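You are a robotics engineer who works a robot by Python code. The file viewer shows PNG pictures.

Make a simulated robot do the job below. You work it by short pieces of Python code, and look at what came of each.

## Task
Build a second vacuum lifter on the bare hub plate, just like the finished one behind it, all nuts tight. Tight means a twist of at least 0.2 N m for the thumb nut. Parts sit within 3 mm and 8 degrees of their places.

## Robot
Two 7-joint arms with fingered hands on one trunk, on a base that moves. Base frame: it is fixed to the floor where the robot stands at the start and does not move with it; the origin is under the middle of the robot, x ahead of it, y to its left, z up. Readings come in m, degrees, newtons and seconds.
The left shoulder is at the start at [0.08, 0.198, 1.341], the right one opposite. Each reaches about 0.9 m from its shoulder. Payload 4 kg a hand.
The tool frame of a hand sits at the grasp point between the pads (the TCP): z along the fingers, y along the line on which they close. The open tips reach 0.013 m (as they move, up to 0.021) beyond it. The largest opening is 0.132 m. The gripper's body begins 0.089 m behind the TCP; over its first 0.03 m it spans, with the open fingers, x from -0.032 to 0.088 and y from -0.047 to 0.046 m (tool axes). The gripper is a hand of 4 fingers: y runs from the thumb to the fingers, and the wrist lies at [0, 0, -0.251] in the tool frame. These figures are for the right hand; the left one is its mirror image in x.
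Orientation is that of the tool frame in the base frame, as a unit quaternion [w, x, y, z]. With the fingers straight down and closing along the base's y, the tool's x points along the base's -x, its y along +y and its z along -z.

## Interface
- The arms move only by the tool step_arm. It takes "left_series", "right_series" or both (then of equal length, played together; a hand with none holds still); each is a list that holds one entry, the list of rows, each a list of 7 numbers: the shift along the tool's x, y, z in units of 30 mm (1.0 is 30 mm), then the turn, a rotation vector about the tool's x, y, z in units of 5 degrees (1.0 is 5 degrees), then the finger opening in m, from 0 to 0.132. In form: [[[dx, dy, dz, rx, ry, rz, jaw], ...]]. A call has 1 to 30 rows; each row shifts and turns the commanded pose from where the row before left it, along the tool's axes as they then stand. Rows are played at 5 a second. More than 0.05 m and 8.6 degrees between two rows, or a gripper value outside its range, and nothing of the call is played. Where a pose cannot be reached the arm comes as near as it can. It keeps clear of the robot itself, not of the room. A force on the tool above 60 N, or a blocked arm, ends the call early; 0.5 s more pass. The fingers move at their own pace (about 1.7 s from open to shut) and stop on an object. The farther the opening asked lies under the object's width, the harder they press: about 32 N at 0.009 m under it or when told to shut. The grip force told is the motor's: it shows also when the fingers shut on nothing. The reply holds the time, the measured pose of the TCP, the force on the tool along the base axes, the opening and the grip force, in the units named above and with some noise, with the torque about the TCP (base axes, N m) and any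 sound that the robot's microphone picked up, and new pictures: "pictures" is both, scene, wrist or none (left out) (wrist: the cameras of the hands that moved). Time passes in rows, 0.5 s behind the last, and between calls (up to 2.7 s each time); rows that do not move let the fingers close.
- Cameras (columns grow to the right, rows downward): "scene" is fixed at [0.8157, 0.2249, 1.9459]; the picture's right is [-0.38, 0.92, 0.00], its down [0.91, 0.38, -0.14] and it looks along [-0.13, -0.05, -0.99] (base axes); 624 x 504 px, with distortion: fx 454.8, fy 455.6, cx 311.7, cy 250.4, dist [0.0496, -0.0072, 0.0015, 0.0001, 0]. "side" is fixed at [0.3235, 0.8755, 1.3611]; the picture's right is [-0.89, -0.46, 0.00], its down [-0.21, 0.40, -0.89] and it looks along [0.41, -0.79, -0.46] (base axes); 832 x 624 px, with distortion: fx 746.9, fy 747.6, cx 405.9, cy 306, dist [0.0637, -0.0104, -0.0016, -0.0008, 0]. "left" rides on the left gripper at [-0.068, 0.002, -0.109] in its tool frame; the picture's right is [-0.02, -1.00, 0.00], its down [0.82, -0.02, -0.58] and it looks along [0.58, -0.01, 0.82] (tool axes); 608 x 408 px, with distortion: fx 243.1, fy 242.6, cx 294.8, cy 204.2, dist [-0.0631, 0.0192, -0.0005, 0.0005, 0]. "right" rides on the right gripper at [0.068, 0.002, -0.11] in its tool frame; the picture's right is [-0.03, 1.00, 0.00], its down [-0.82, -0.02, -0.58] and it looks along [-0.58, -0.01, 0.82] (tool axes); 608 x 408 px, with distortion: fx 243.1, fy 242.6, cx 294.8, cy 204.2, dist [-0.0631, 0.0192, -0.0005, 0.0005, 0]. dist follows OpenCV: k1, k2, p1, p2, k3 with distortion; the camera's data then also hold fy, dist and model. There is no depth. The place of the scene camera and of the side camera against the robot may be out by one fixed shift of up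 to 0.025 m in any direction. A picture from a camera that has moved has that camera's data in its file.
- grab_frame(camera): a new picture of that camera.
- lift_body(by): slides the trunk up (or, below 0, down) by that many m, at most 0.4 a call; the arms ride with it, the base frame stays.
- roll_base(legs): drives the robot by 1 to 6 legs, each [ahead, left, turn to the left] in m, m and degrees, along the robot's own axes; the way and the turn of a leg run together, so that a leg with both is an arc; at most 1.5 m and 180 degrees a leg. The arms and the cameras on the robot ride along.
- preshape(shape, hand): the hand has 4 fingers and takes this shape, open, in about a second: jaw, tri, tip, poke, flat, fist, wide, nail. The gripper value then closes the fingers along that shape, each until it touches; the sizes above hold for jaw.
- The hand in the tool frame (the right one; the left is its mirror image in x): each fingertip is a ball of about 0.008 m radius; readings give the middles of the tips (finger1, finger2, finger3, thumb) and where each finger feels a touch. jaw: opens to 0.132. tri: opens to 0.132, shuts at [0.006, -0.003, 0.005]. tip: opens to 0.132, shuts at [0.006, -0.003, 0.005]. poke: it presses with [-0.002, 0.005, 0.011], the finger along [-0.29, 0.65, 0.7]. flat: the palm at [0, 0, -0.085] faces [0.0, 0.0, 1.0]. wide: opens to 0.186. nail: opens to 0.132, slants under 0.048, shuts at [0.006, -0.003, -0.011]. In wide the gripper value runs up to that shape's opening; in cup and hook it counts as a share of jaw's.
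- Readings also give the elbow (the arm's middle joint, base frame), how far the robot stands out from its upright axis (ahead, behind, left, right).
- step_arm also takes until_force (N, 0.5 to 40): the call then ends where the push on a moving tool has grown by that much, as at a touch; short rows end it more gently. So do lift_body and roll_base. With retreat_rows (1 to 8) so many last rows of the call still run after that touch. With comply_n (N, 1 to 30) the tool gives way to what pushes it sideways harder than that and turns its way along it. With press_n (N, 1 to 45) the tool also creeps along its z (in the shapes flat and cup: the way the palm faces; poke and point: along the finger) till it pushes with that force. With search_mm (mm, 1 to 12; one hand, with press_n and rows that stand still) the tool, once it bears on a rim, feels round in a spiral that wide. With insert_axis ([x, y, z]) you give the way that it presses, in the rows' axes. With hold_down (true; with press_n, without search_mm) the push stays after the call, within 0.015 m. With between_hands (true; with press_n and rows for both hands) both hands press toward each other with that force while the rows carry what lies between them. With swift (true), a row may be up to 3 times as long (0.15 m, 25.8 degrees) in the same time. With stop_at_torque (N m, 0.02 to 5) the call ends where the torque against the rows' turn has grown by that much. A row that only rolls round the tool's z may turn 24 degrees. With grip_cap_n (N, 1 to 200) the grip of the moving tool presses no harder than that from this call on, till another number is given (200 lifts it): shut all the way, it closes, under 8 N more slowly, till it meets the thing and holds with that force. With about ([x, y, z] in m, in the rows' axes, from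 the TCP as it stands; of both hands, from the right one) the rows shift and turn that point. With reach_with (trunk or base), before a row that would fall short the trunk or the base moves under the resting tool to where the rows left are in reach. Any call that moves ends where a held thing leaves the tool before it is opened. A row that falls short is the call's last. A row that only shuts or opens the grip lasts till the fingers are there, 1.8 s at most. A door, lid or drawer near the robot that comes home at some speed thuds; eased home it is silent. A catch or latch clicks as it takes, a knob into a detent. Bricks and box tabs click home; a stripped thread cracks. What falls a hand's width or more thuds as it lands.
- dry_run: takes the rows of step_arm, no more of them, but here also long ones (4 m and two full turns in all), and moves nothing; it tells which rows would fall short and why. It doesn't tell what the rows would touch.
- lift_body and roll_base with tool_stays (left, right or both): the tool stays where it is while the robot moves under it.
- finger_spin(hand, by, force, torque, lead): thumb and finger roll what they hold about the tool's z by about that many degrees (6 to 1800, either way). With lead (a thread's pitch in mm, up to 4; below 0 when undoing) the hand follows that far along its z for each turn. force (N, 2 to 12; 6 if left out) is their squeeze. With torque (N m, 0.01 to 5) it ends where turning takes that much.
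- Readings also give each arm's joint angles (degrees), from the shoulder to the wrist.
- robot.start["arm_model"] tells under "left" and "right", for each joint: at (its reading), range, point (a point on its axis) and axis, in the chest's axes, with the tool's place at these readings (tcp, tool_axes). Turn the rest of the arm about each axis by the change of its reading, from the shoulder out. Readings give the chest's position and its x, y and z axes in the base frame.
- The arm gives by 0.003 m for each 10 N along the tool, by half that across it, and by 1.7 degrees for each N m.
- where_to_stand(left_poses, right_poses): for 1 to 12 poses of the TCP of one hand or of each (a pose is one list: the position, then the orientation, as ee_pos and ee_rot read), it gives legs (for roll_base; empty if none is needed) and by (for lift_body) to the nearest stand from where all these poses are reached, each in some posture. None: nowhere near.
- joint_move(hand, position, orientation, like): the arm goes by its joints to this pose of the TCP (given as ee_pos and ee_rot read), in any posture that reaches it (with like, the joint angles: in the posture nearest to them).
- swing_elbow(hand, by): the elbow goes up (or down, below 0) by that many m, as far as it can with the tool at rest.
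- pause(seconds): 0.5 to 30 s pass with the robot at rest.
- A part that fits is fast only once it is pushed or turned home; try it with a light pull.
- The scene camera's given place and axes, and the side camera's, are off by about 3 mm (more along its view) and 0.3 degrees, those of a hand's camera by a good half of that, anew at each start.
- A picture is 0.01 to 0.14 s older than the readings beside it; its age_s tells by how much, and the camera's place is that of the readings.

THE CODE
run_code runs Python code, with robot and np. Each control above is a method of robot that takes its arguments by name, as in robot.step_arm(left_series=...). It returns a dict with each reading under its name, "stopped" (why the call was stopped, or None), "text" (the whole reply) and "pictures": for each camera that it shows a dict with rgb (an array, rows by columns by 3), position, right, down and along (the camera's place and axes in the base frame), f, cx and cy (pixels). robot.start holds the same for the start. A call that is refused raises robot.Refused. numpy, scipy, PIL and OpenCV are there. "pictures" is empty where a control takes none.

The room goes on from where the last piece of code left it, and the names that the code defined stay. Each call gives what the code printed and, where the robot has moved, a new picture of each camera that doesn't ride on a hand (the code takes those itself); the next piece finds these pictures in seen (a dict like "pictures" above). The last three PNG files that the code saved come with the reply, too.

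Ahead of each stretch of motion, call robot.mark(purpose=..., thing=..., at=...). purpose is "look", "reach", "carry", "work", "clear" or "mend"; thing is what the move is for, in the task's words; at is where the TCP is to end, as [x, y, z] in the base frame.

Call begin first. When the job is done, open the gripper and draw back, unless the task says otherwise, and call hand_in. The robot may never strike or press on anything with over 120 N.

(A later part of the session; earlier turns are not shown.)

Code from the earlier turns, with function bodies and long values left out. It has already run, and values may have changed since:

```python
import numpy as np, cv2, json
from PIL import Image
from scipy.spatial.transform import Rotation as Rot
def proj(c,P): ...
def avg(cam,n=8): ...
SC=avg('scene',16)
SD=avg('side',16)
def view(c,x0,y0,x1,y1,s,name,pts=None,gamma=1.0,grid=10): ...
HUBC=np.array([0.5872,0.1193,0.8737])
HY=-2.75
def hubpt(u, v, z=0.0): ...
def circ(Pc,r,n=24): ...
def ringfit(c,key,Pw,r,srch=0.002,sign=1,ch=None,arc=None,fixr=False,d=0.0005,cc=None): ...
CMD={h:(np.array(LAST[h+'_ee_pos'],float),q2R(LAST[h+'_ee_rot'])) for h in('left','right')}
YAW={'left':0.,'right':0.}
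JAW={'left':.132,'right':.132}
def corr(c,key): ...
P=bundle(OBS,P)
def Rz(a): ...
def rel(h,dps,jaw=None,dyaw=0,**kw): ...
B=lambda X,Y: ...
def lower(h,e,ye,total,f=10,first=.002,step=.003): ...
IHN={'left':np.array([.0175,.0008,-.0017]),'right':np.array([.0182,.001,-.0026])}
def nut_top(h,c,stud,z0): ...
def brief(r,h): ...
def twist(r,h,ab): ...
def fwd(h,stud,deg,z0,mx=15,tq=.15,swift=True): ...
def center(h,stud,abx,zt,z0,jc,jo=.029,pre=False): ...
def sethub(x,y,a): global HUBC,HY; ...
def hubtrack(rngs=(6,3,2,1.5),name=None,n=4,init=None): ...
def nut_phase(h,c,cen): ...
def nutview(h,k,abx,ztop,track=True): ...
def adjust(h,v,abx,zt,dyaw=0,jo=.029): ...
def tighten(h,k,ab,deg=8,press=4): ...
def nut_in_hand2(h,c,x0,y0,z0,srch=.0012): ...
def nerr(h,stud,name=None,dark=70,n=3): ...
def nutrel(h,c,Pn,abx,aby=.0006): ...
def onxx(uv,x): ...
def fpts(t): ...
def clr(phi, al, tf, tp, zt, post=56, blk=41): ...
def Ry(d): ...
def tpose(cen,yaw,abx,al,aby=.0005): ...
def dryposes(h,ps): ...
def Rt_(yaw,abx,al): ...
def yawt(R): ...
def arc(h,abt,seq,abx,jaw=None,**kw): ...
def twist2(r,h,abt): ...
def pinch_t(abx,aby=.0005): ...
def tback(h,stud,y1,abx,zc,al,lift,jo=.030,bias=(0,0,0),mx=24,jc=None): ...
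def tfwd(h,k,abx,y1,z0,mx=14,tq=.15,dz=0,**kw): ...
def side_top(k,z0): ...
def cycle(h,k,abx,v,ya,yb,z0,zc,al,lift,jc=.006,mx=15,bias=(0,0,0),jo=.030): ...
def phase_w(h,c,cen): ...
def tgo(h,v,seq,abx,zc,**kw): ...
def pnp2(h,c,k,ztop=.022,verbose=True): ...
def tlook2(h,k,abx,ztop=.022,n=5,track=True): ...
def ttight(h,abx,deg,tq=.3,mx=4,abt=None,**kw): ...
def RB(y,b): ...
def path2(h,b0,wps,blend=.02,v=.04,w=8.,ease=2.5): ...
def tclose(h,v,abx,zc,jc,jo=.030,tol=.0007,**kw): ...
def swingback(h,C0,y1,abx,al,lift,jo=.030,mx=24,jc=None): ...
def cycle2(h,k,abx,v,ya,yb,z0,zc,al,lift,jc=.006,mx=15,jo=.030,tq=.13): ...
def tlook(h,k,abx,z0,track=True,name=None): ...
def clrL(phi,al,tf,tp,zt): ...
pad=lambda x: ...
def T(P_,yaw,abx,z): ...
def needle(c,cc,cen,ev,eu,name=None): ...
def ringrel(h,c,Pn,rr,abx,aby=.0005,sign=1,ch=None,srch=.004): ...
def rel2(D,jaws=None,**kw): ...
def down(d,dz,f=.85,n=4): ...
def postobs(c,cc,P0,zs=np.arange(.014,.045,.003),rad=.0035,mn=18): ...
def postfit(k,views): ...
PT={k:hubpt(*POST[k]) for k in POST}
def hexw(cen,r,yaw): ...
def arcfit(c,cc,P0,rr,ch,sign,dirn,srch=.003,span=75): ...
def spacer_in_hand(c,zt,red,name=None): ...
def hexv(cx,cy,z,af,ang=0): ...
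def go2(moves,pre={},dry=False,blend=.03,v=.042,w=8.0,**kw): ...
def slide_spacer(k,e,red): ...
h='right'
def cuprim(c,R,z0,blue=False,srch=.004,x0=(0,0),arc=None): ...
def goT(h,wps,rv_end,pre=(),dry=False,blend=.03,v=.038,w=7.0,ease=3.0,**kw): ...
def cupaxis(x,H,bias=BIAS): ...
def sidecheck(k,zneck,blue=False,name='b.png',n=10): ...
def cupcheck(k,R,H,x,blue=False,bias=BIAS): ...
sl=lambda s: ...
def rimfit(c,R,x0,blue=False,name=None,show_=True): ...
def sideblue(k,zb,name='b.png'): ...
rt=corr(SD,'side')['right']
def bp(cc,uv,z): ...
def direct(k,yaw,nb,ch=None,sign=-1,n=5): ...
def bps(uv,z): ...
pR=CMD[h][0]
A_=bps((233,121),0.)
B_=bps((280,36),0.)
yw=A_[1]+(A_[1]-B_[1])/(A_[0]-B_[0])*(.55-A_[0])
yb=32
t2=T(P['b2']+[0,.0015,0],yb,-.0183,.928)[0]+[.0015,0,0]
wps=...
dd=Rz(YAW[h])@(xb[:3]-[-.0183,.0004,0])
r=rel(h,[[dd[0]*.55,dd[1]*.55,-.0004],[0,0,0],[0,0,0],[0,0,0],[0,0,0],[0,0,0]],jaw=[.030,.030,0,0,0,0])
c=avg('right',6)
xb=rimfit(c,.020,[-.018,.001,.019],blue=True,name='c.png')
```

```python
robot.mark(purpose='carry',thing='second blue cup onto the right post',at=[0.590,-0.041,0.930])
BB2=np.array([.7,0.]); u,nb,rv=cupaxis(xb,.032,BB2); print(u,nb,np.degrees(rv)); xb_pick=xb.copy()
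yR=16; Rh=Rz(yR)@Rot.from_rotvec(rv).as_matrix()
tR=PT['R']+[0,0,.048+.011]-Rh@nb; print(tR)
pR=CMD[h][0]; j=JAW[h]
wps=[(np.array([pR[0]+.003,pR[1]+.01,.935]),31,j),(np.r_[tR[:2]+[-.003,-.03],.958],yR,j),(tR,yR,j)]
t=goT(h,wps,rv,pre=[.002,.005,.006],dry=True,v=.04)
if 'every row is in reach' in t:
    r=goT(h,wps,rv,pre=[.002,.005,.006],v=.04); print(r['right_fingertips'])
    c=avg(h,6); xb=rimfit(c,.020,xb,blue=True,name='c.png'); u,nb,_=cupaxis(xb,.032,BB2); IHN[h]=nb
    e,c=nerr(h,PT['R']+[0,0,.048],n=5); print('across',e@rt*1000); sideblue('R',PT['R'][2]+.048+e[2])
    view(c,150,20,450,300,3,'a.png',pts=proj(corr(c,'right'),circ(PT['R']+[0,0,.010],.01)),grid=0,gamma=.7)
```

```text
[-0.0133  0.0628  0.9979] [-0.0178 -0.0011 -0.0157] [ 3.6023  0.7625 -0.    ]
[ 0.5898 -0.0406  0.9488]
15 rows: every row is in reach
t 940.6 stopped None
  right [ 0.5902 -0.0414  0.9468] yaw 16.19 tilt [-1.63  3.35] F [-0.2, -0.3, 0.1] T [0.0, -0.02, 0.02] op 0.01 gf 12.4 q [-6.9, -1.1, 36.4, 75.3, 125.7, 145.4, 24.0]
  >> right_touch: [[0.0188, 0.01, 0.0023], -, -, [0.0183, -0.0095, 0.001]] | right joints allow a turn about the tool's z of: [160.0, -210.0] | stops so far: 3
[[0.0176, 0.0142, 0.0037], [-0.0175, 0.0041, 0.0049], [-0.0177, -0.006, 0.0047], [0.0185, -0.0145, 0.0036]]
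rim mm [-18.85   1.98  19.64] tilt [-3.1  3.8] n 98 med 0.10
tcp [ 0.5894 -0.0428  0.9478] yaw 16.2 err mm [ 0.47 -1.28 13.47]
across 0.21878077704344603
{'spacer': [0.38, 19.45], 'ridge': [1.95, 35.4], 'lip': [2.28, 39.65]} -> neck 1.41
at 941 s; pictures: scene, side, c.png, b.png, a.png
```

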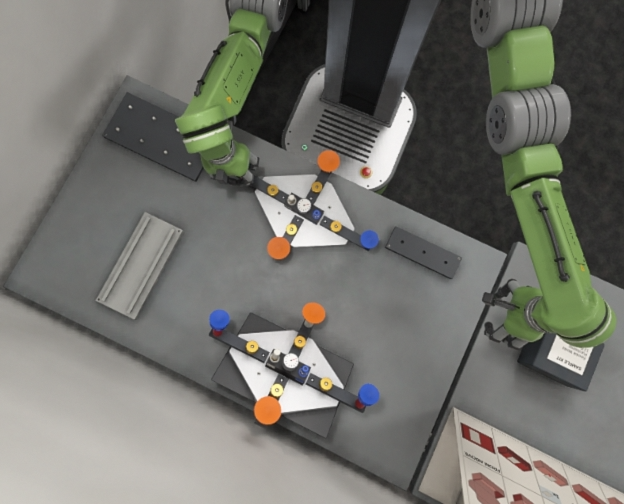

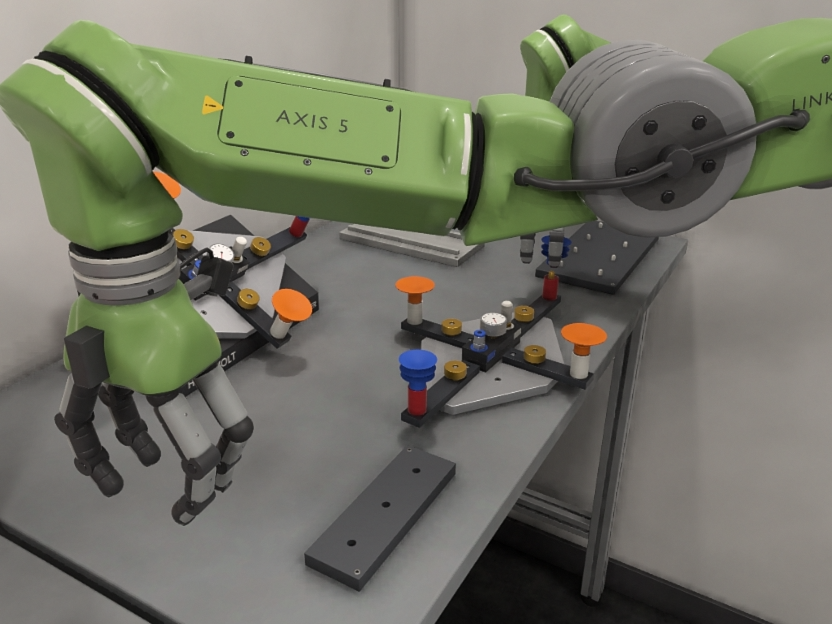

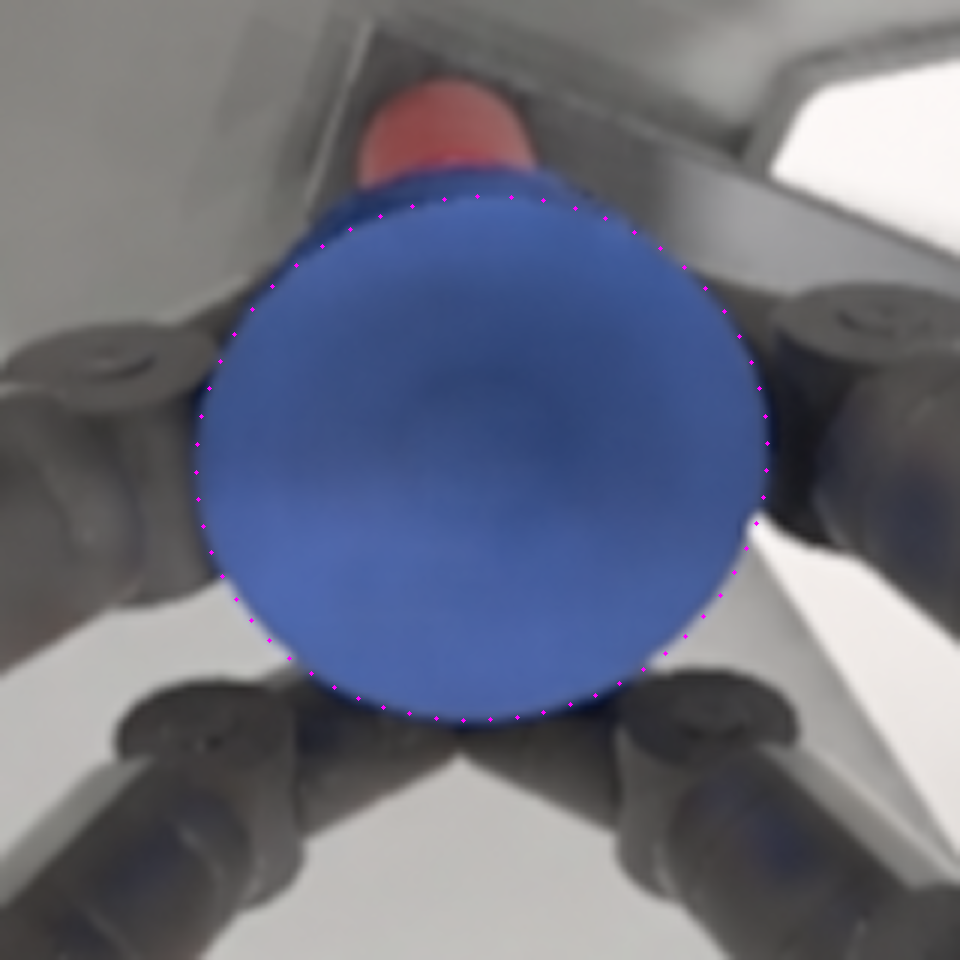

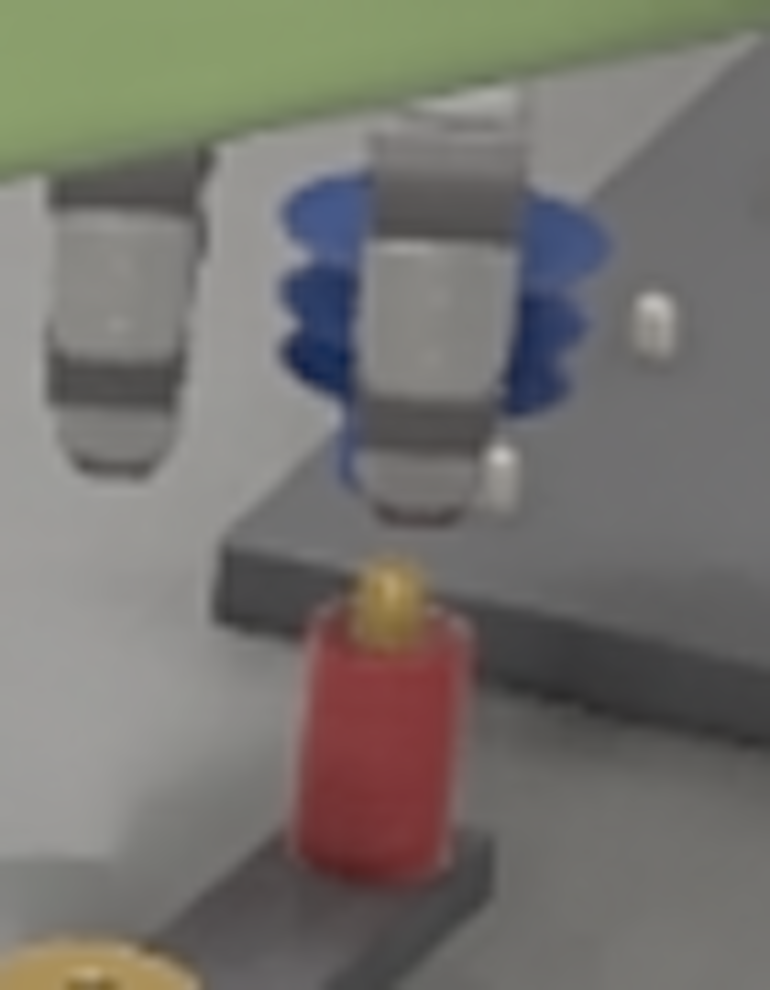

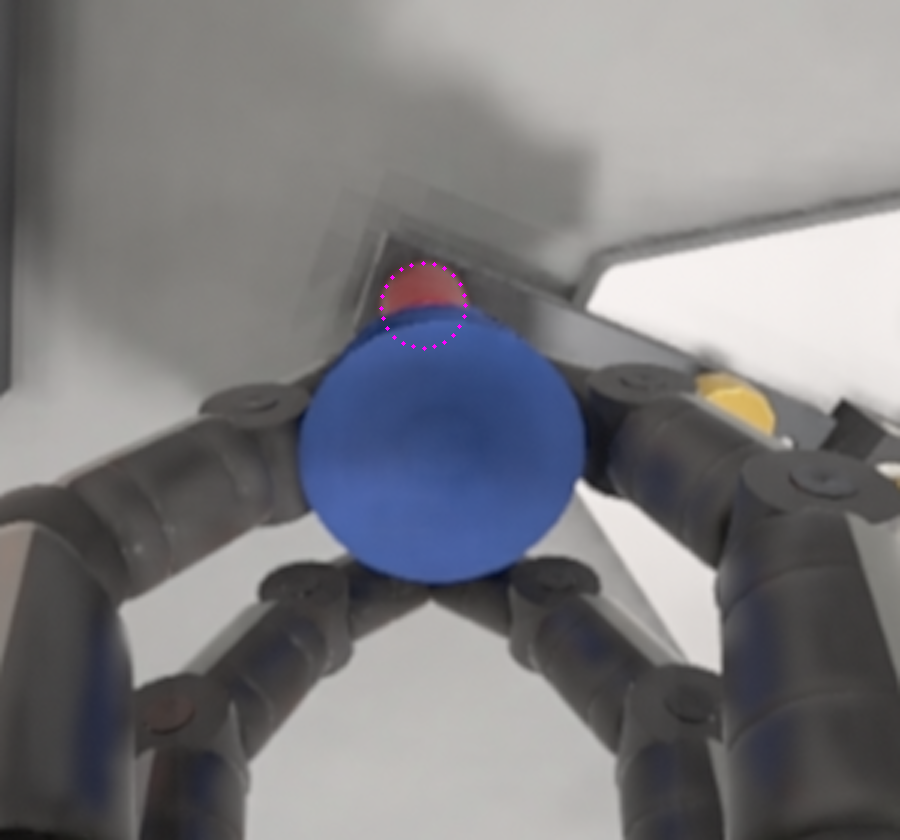

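```python
IHN[h]=nb+[-.0006,0,0]
e=Rz(yR)@np.array([-.0008,-.00136,e[2]])
r=rel(h,down(-e,-(e[2]-.004),f=.75,n=4))
e,c=nerr(h,PT['R']+[0,0,.048],n=5); print('across',e@rt*1000,'hand',np.round(Rz(yR).T@e*1000,2)); sideblue('R',PT['R'][2]+.048+e[2]); rimfit(c,.02,xb,blue=True)
e2,c=direct('R',yR,IHN[h],ch=(1,-.5,-.5))
```

```text
t 941.9 stopped None
  right [ 0.5903 -0.041   0.9381] yaw 16.08 tilt [-1.53  3.48] F [-0.4, -0.3, -0.1] T [0.01, 0.01, 0.02] op 0.0101 gf 11.7 q [-7.0, -0.4, 34.2, 75.6, 127.6, 143.0, 26.0]
  >> right_touch: [[0.0188, 0.0093, 0.0011], -, -, [0.0188, -0.0094, 0.0007]] | right joints allow a turn about the tool's z of: [150.0, -210.0] | stops so far: 3
tcp [ 0.5907 -0.0416  0.9397] yaw 16.2 err mm [ 1.23 -0.14  5.44]
across -1.0117464470869892 hand [ 1.15 -0.48  5.44]
{'spacer': [0.43, 19.45], 'ridge': [0.43, 35.45], 'lip': [0.78, 39.75]} -> neck -0.17
rim mm [-18.84   1.87  19.62] tilt [-3.2  3.7] n 97 med 0.10
spacer base [0.05 0.21] q 2.9 neck err [ 1.18 -0.35  5.44] hand [ 1.04 -0.66  5.44]
at 942 s; pictures: scene, side, b.png
```

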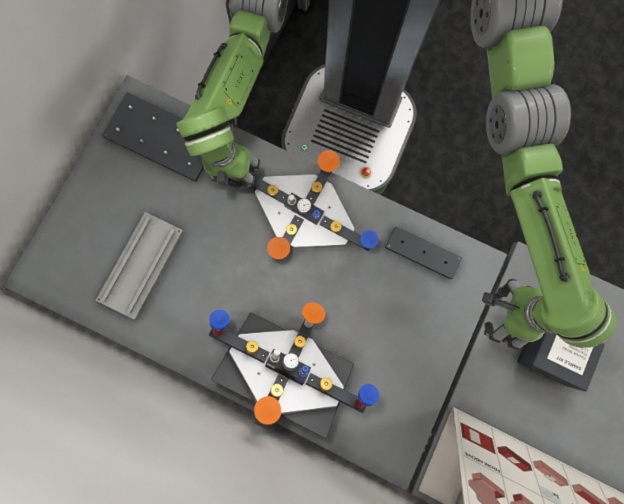

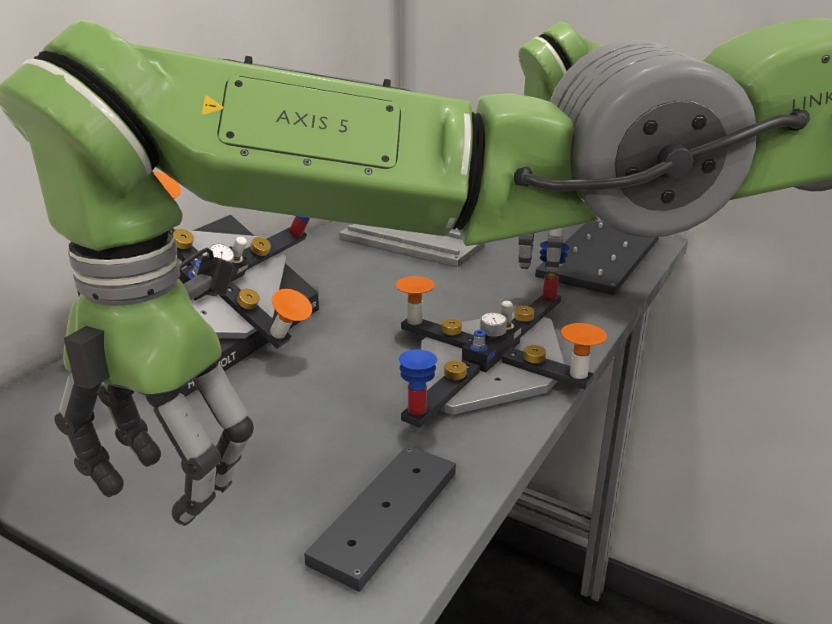

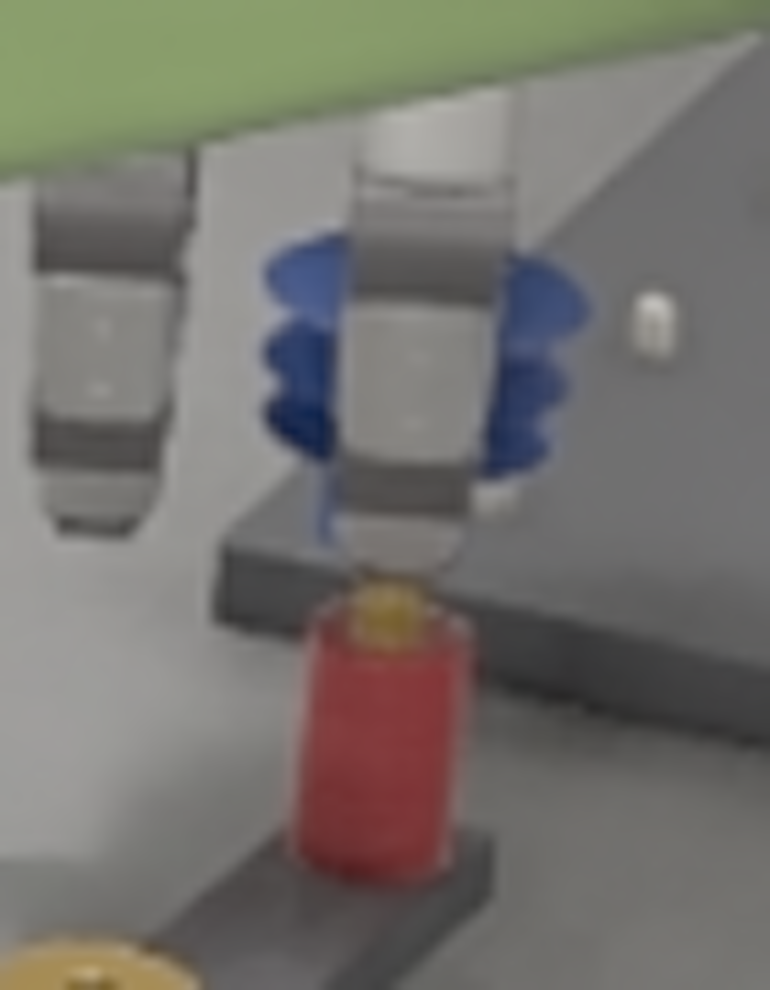

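```python
e=Rz(yR)@np.array([.00085,-.00055,0])
r=lower(h,e*.65,0,.016,f=3,first=.001,step=.0025)
e,c=nerr(h,PT['R']+[0,0,.040],n=4); sideblue('R',PT['R'][2]+.040+e[2]); rimfit(c,.02,xb,blue=True)
```

```text
t 944.1 stopped stopped in row 8 (right hand): the force on the tool changed by as much as was asked; the commanded pose now lies on the row's line, as far along as the tool got
  right [ 0.5909 -0.0405  0.9253] yaw 16.19 tilt [-1.5   3.25] F [0.7, -0.6, 0.4] T [-0.05, -0.01, 0.0] op 0.0103 gf 12.5 q [-7.2, 0.2, 31.9, 75.9, 129.8, 139.9, 28.3]
  >> right_touch: [[0.0194, 0.01, 0.0014], -, -, [0.0182, -0.0082, 0.0019]] | right joints allow a turn about the tool's z of: [150.0, -210.0] | heard: snap | stops so far: 3 | stopped in row 8 (right hand): the force on the tool changed by as much as was asked; the commanded pose now lies on the row's line, as far along as the tool got
  went down mm 12.8
tcp [ 0.5898 -0.0407  0.9269] yaw 16.2 err mm [0.34 0.74 0.57]
{'spacer': [0.53, 19.65], 'ridge': [0.33, 35.65], 'lip': [0.23, 39.85]} -> neck -0.15
rim mm [-17.95   1.77  20.31] tilt [-0.7  3.8] n 98 med 0.09
at 944 s; pictures: scene, side, b.png
```

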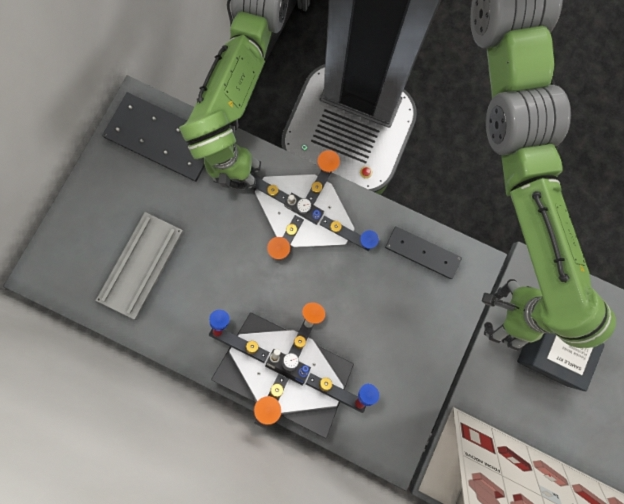

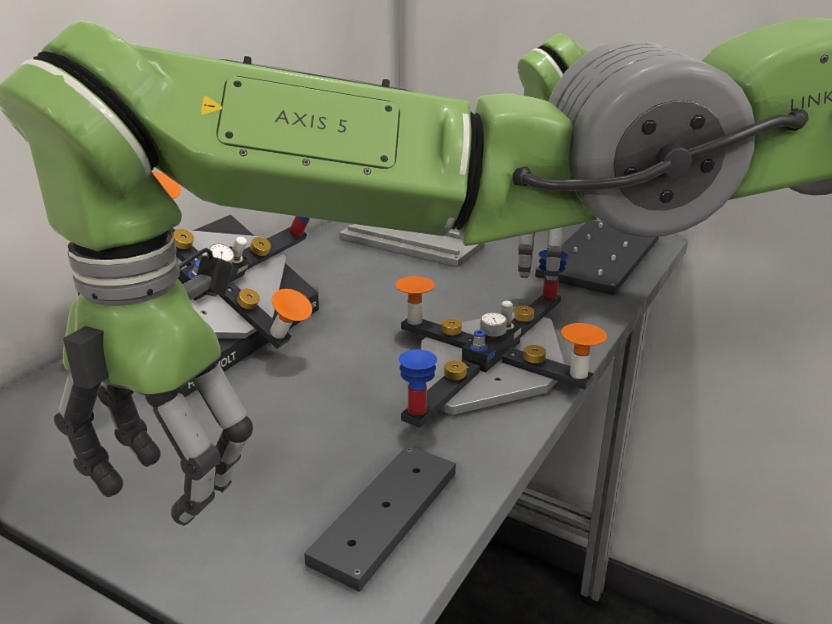

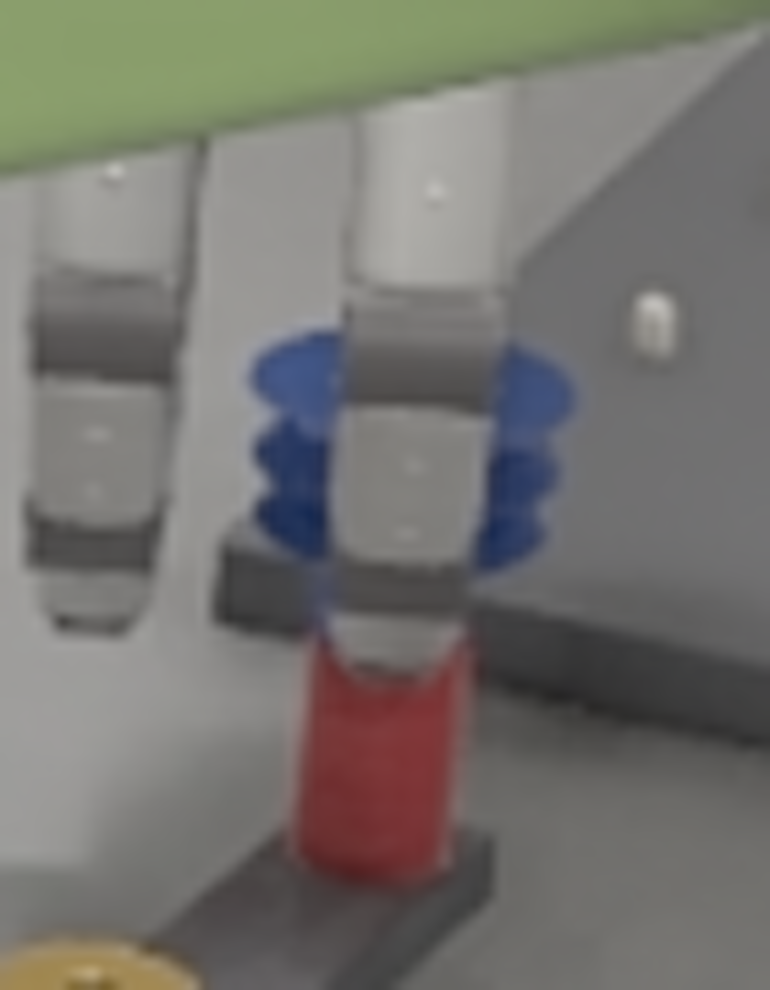

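```python
robot.mark(purpose='clear',thing='second blue cup and the finished lifter',at=[0.61,-0.23,1.0])
r=rel(h,[[0,0,0]]*3,jaw=.054); print(r['right_fingertips'])
pR=CMD[h][0]
wps=[(np.r_[pR[:2],.99],YAW[h],.054),(np.array([.61,-.23,1.0]),YAW[h],.06)]
t=goT(h,wps,[0,0,0],pre=[.004,.009],dry=True,blend=.018)
if 'every row is in reach' in t and min(abs(q[1]) for q in r['right_fingertips'])>.031:
    r=goT(h,wps,[0,0,0],pre=[.004,.009],blend=.018)
    cs_f=hubtrack((2,1.5))
    sd=avg('side',12); sc=avg('scene',12)
    view(sd,380,240,630,440,5,'a.png',grid=0,gamma=.7)
    view(sc,195,135,400,440,4,'b.png',grid=0,gamma=.8)
```

```text
t 946.1 stopped None
  right [ 0.5908 -0.0406  0.9256] yaw 16.21 tilt [-1.52  3.37] F [0.3, -0.7, -0.1] T [0.01, -0.02, -0.02] op 0.0529 gf 0.0 q [-7.1, 0.2, 31.9, 75.8, 129.9, 139.9, 28.3]
  >> left_mean force: [-0.06, -0.03, 0.14] | right_mean force: [0.5, -0.08, 0.03] | right joints allow a turn about the tool's z of: [150.0, -210.0] | stops so far: 3
[[0.0173, 0.0346, 0.0051], [-0.0182, 0.0353, 0.0056], [-0.0172, -0.035, 0.0049], [0.0192, -0.0352, 0.0061]]
12 rows: every row is in reach
t 948.9 stopped None
  right [ 0.6086 -0.2289  1.    ] yaw 15.87 tilt [-0.03  0.23] F [-0.7, 0.2, 0.5] T [-0.01, 0.02, 0.01] op 0.0589 gf 0.2 q [16.0, 0.4, 48.8, 63.2, 121.0, 147.1, -1.0]
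  >> right joints allow a turn about the tool's z of: [180.0, -190.0] | stops so far: 3
hub [ 0.5934  0.1177 -7.7942] moved [ 0.15 -0.04  0.03] edges [161, 83] med 0.08
at 949 s; pictures: scene, side, a.png, b.png
```

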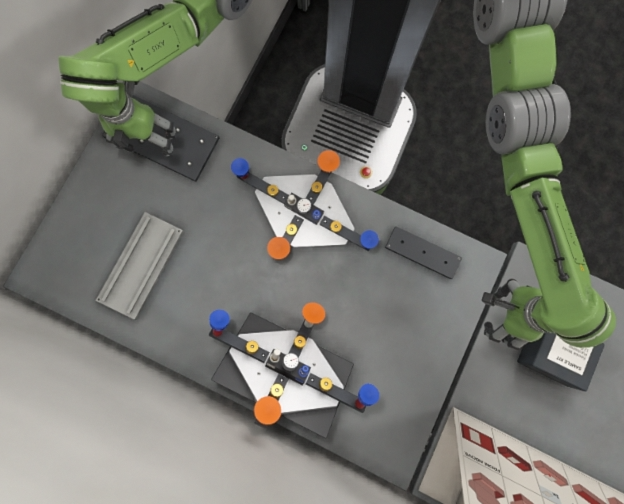

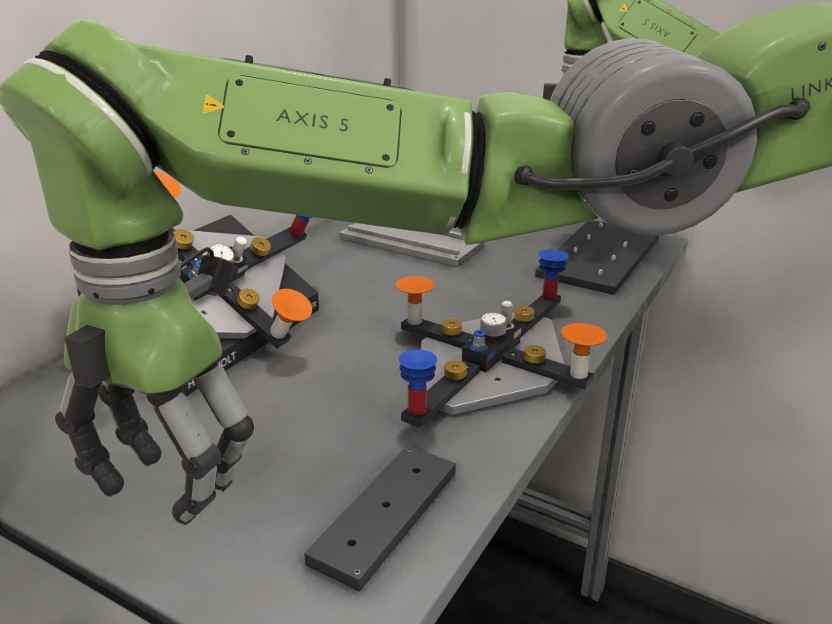

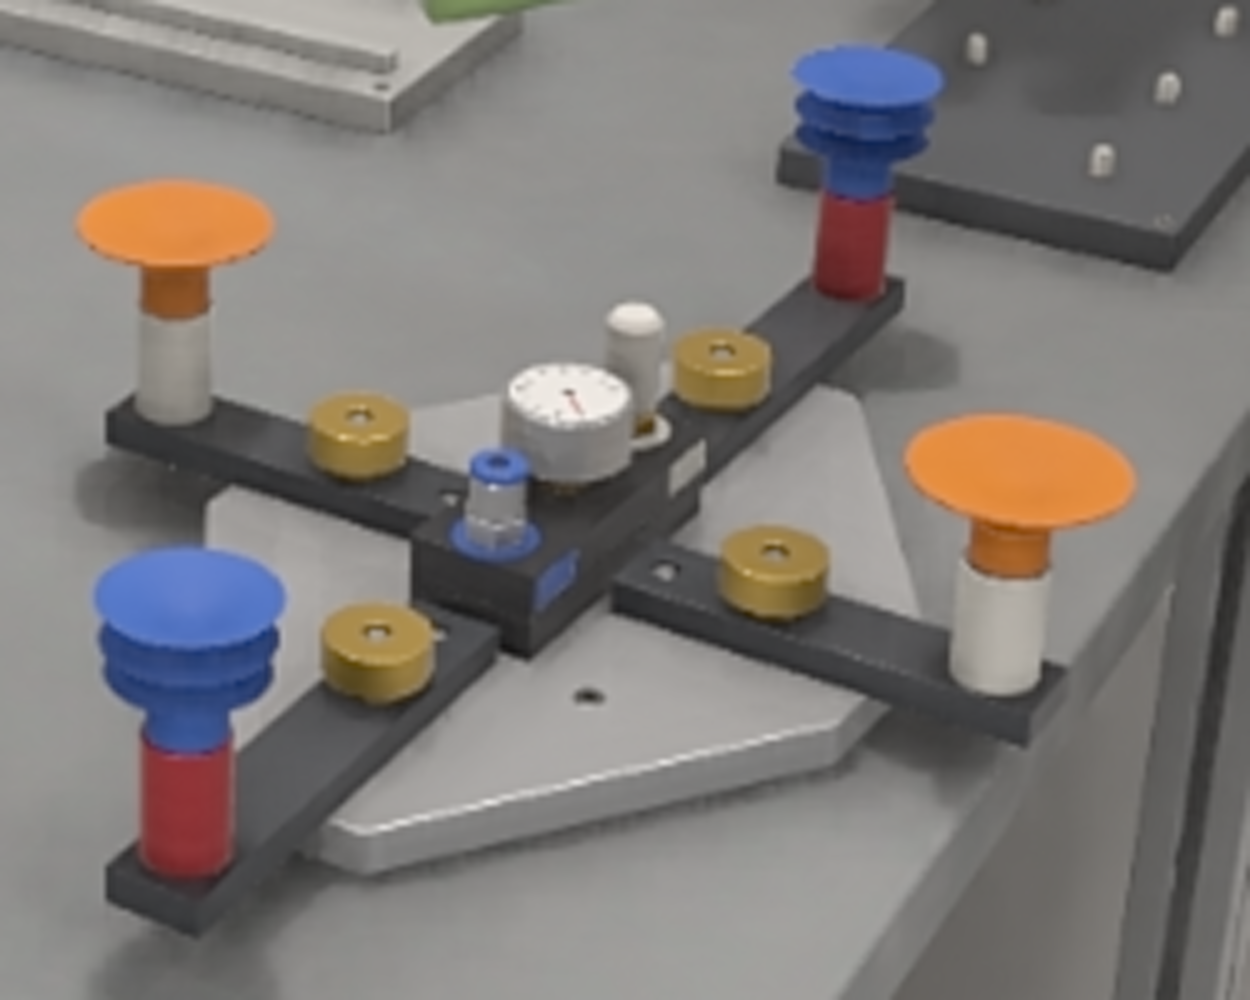

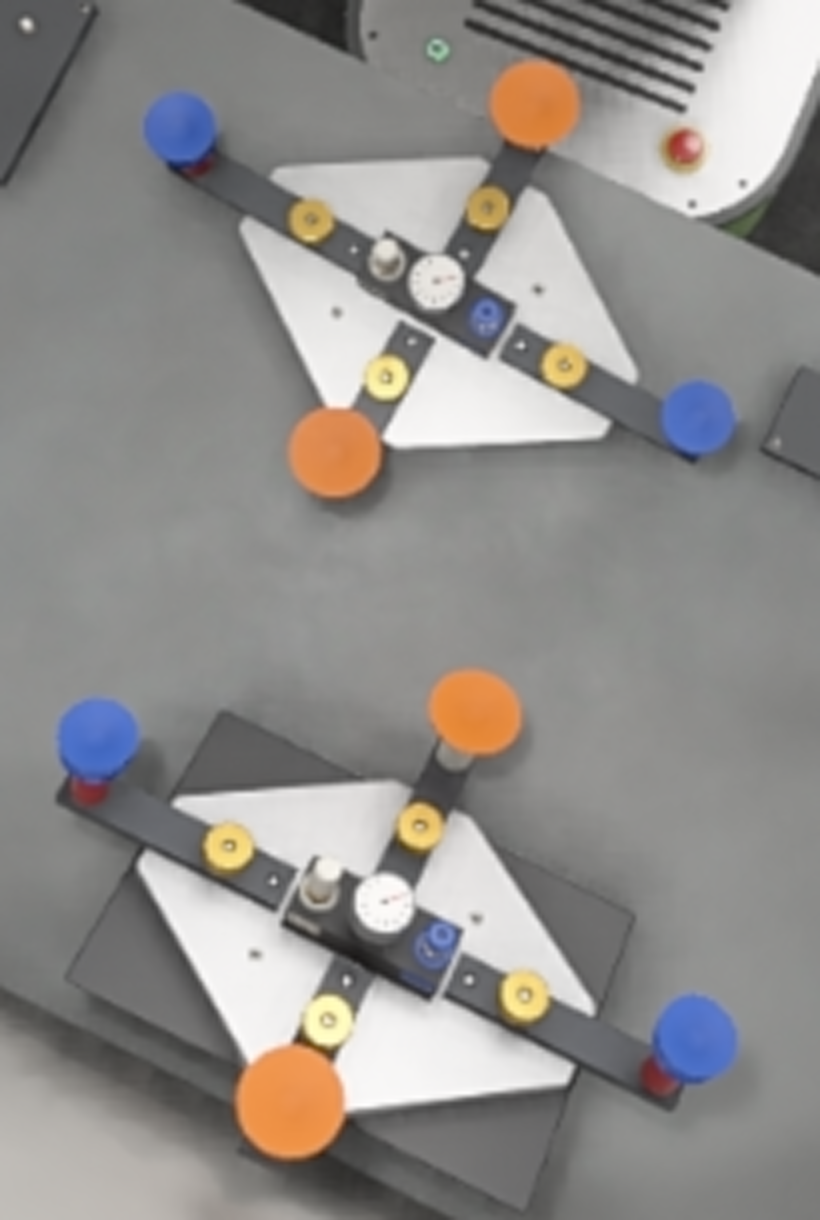

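```python
ccs=corr(SC,'scene'); csd=corr(SD,'side')
def ray(cc,Pw): d=Pw-cc['position']; return cc['position'],d/np.linalg.norm(d)
def tri(rs):
    A=sum(np.eye(3)-np.outer(d,d) for _,d in rs); b=sum((np.eye(3)-np.outer(d,d))@o for o,d in rs); x=np.linalg.solve(A,b)
    return x,max(np.linalg.norm(np.cross(x-o,d)) for o,d in rs)
a_=np.radians(HY); U=np.array([-np.sin(a_),np.cos(a_),0]); V_=np.array([np.cos(a_),np.sin(a_),0])
parts={'cup R':((-.165,0,.072),.020,(-1,0,1),-1,[(100,260)]),'cup L':((.165,0,.072),.020,(-1,0,1),-1,None),'cup N':((0,-.114,.062),.025,(1,0,-1),-1,None),'cup F':((0,.114,.062),.025,(1,0,-1),-1,None),
       'gauge':((0,0,.0473),.0155,None,-1,None),'nut R':((-.0853,0,.0225),.0125,(1,0,-1),-1,None),'nut L':((.0853,0,.0225),.0125,(1,0,-1),-1,None),'nut N':((0,-.058,.0225),.0125,(1,0,-1),-1,None),'nut F':((0,.058,.0225),.0125,(1,0,-1),-1,None),'fitting':((.033,0,.043),.007,(-1,0,1),-1,None)}
pts=[]
for k,(uvz,rr,ch,sg,arc) in parts.items():
    P0_=hubpt(*uvz); A1,r1,q1=ringfit(sc,'scene',P0_,rr,.004,sign=sg,ch=ch,cc=ccs,fixr=True)
    # side view: the far half of the top rim is a clean edge
    az=np.degrees(np.arctan2(*(P0_-csd['position'])[[1,0]])); A2,r2,q2=ringfit(sd,'side',A1,rr,.005,sign=sg,ch=ch,cc=csd,fixr=True,arc=[(az-100,az+100)],d=.001)
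    X_,m=tri([ray(ccs,A1),ray(csd,A2)]); d=X_-P0_; d1=A1-P0_
    print('%-8s scene only u %+.1f v %+.1f | both: u %+.1f v %+.1f height %.1f (want %.1f) miss %.1f'%(k,d1@U*1000,d1@V_*1000,d@U*1000,d@V_*1000,(X_[2]-HUBC[2])*1000,uvz[2]*1000,m*1000)); pts.append(circ(P0_,rr))
pts=np.vstack(pts+[circ(hubpt(-.033,0,.0505),.007)])
view(sd,380,240,630,440,5,'a.png',grid=0,gamma=.7,pts=proj(csd,pts))
view(sc,220,140,390,270,7,'b.png',grid=0,gamma=.8,pts=proj(ccs,pts))
print({k:np.round([(PT[k]-HUBC)@U*1000,(PT[k]-HUBC)@V_*1000],1).tolist() for k in PT})
```

```text
cup R    scene only u +0.3 v +2.0 | both: u +0.4 v +1.9 height 73.2 (want 72.0) miss 0.4
cup L    scene only u -0.1 v -2.2 | both: u -0.3 v -2.2 height 72.8 (want 72.0) miss 0.2
cup N    scene only u -2.5 v +0.4 | both: u -2.4 v +0.7 height 63.2 (want 62.0) miss 0.2
cup F    scene only u +2.1 v -0.2 | both: u +2.2 v -0.3 height 62.9 (want 62.0) miss 0.2
gauge    scene only u -0.2 v -0.1 | both: u -0.4 v -0.3 height 47.6 (want 47.3) miss 0.4
nut R    scene only u +0.2 v +0.5 | both: u +0.1 v +0.3 height 23.2 (want 22.5) miss 0.4
nut L    scene only u -0.4 v +0.2 | both: u -0.5 v +0.1 height 23.2 (want 22.5) miss 0.3
nut N    scene only u -0.0 v +0.1 | both: u -0.0 v +0.1 height 23.3 (want 22.5) miss 0.2
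nut F    scene only u +0.2 v +0.2 | both: u +0.2 v +0.1 height 23.3 (want 22.5) miss 0.2
fitting  scene only u -0.8 v -0.9 | both: u -0.6 v -0.7 height 43.7 (want 43.0) miss 0.2
{'N': [-1.5, -112.5], 'F': [2.1, 113.4], 'R': [-164.7, 1.5], 'L': [164.8, -2.5]}
at 949 s; pictures: a.png, b.png
```

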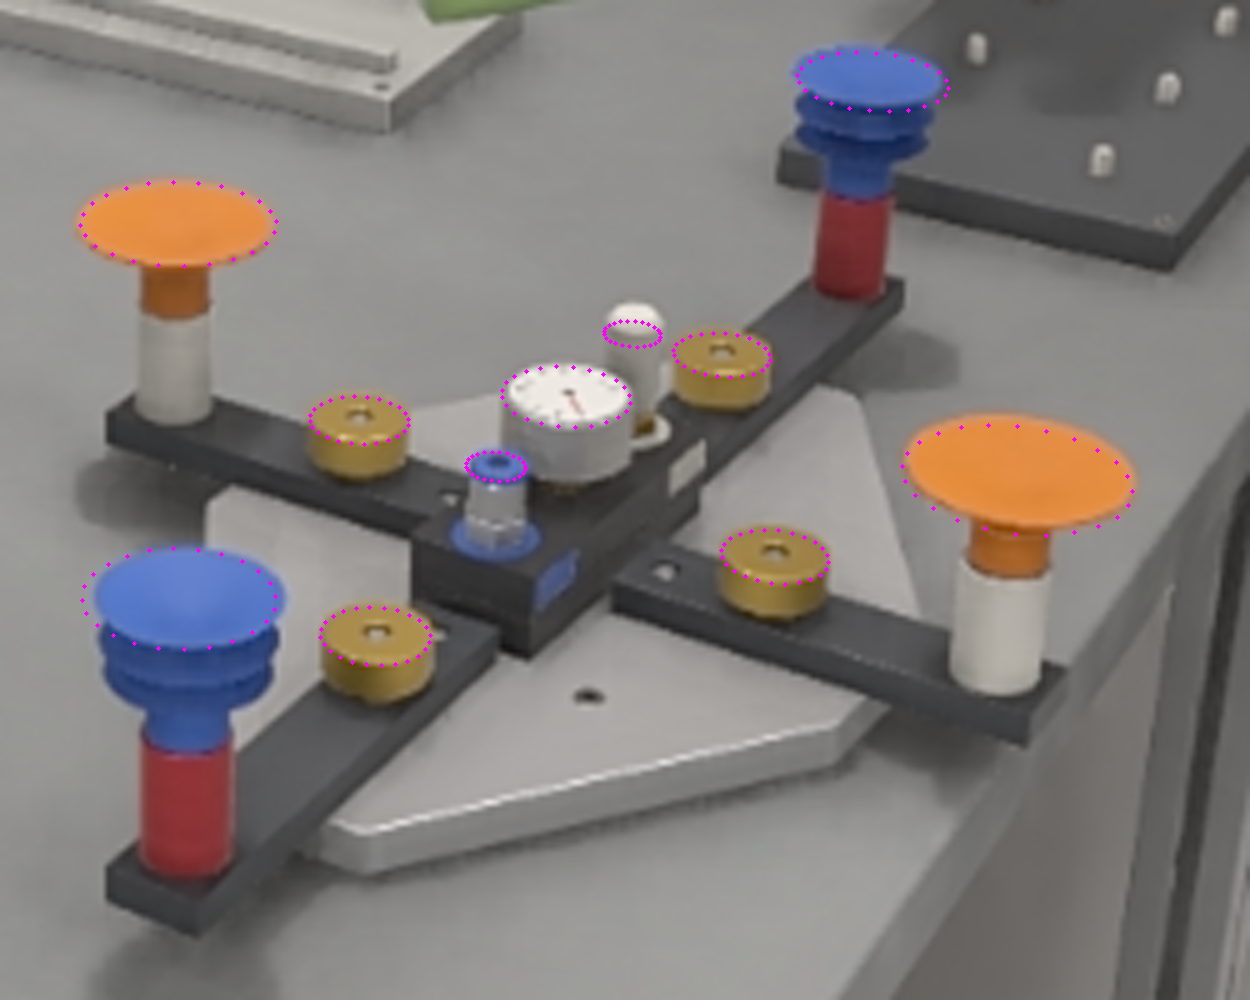

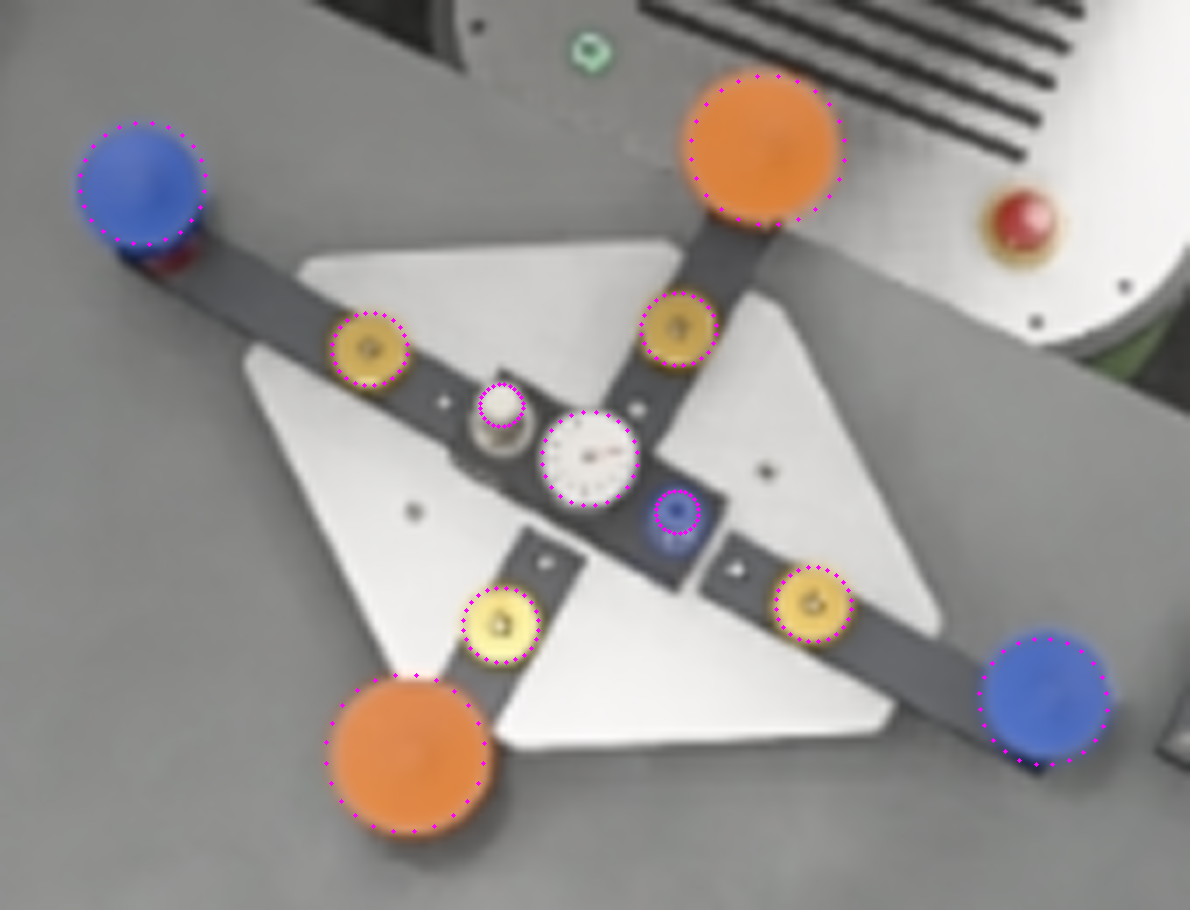

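```python
a1=view(SD,170,220,275,315,7,None,grid=0,gamma=.7); a2=view(sd,440,285,545,380,7,None,grid=0,gamma=.7)
Image.fromarray(np.hstack([a1,a2])).save('a.png')
s0=robot.start['pictures']['scene']['rgb']; Image.fromarray(np.hstack([s0,sc['rgb']])).save('b.png')
# silencer tip height in both lifters
def tip(cc,c_,P0_):
    return proj(cc,P0_)[0]
for z in (.052,.054,.056,.058): print(z,np.round(proj(csd,hubpt(-.033,0,z))[0],1))
print('model sil point',np.round(proj(csd,P['m_sil'])[0],1),'model gauge',np.round(proj(csd,P['m_g'])[0],1))
g=sd['rgbf'].mean(2); print(np.round(g[296:312,506:509].mean(1)).astype(int))
g=SD['rgbf'].mean(2); print(np.round(g[232:248,240:243].mean(1)).astype(int))
```

```text
0.052 [506.1 305.3]
0.054 [506.2 303.8]
0.056 [506.3 302.4]
0.058 [506.4 300.9]
model sil point [240.5 240.2] model gauge [221.1 252.2]
[115 115 113 111 136 211 218 216 193 174 153 103 102 106 103 101]
[ 64  62  97 167 195 245 245 244 244 242 231 215 161 134 136 134]
at 949 s; pictures: a.png, b.png
```

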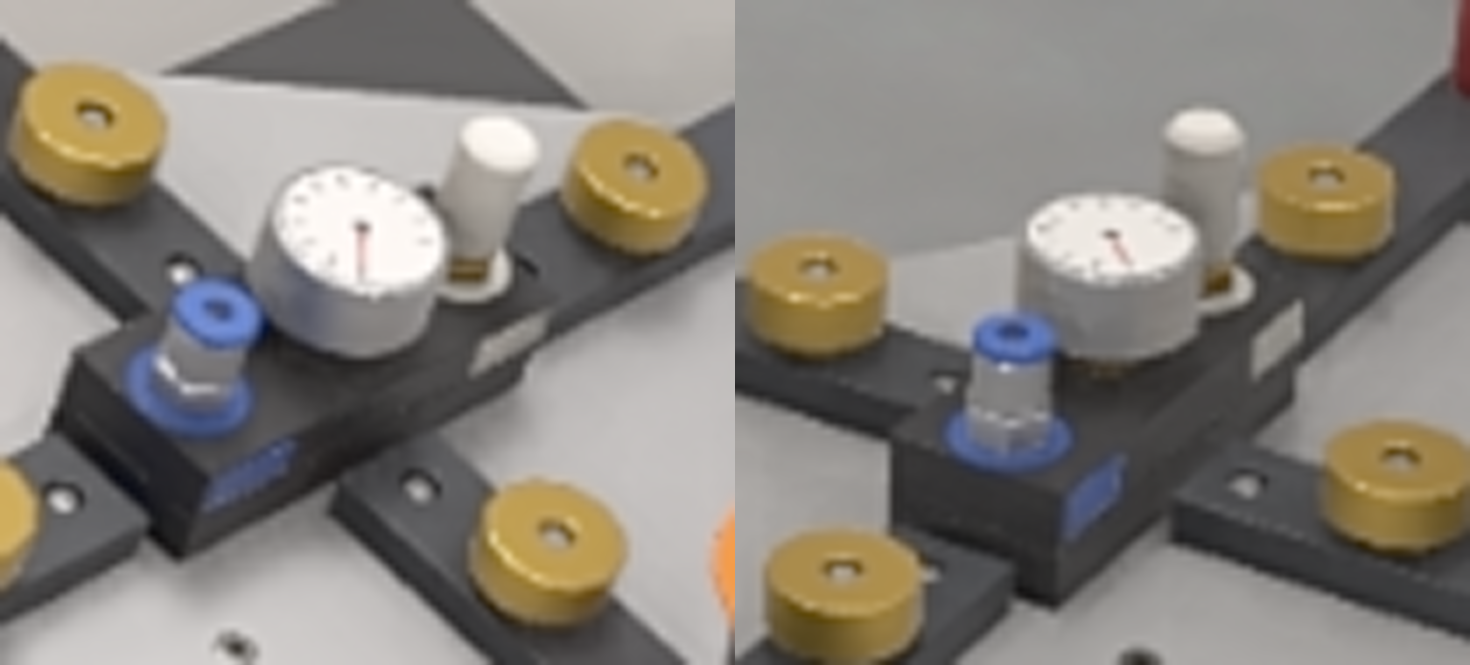

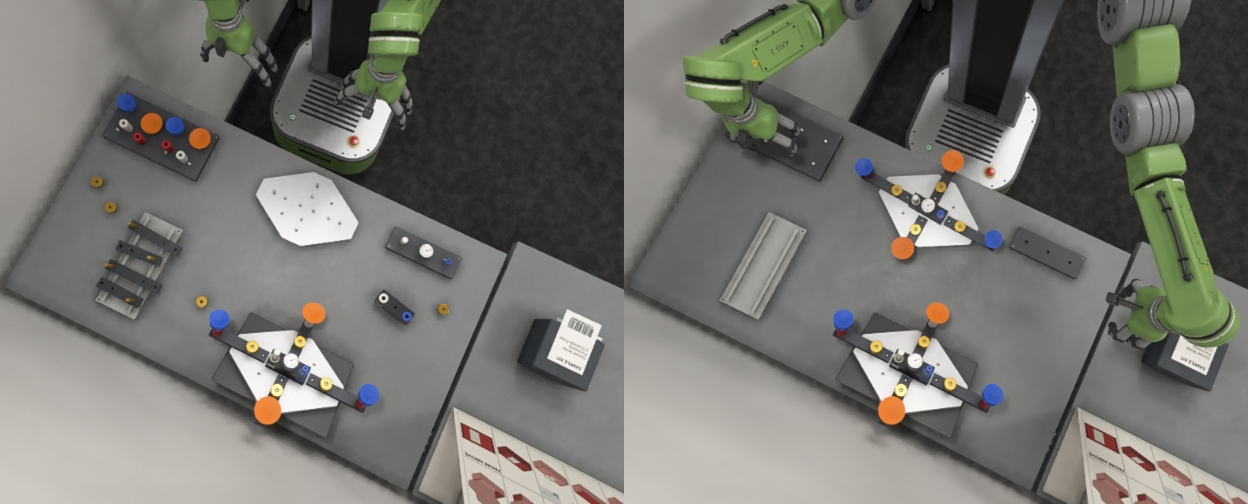

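Request:
hand_in()

```text
Handed in.
```

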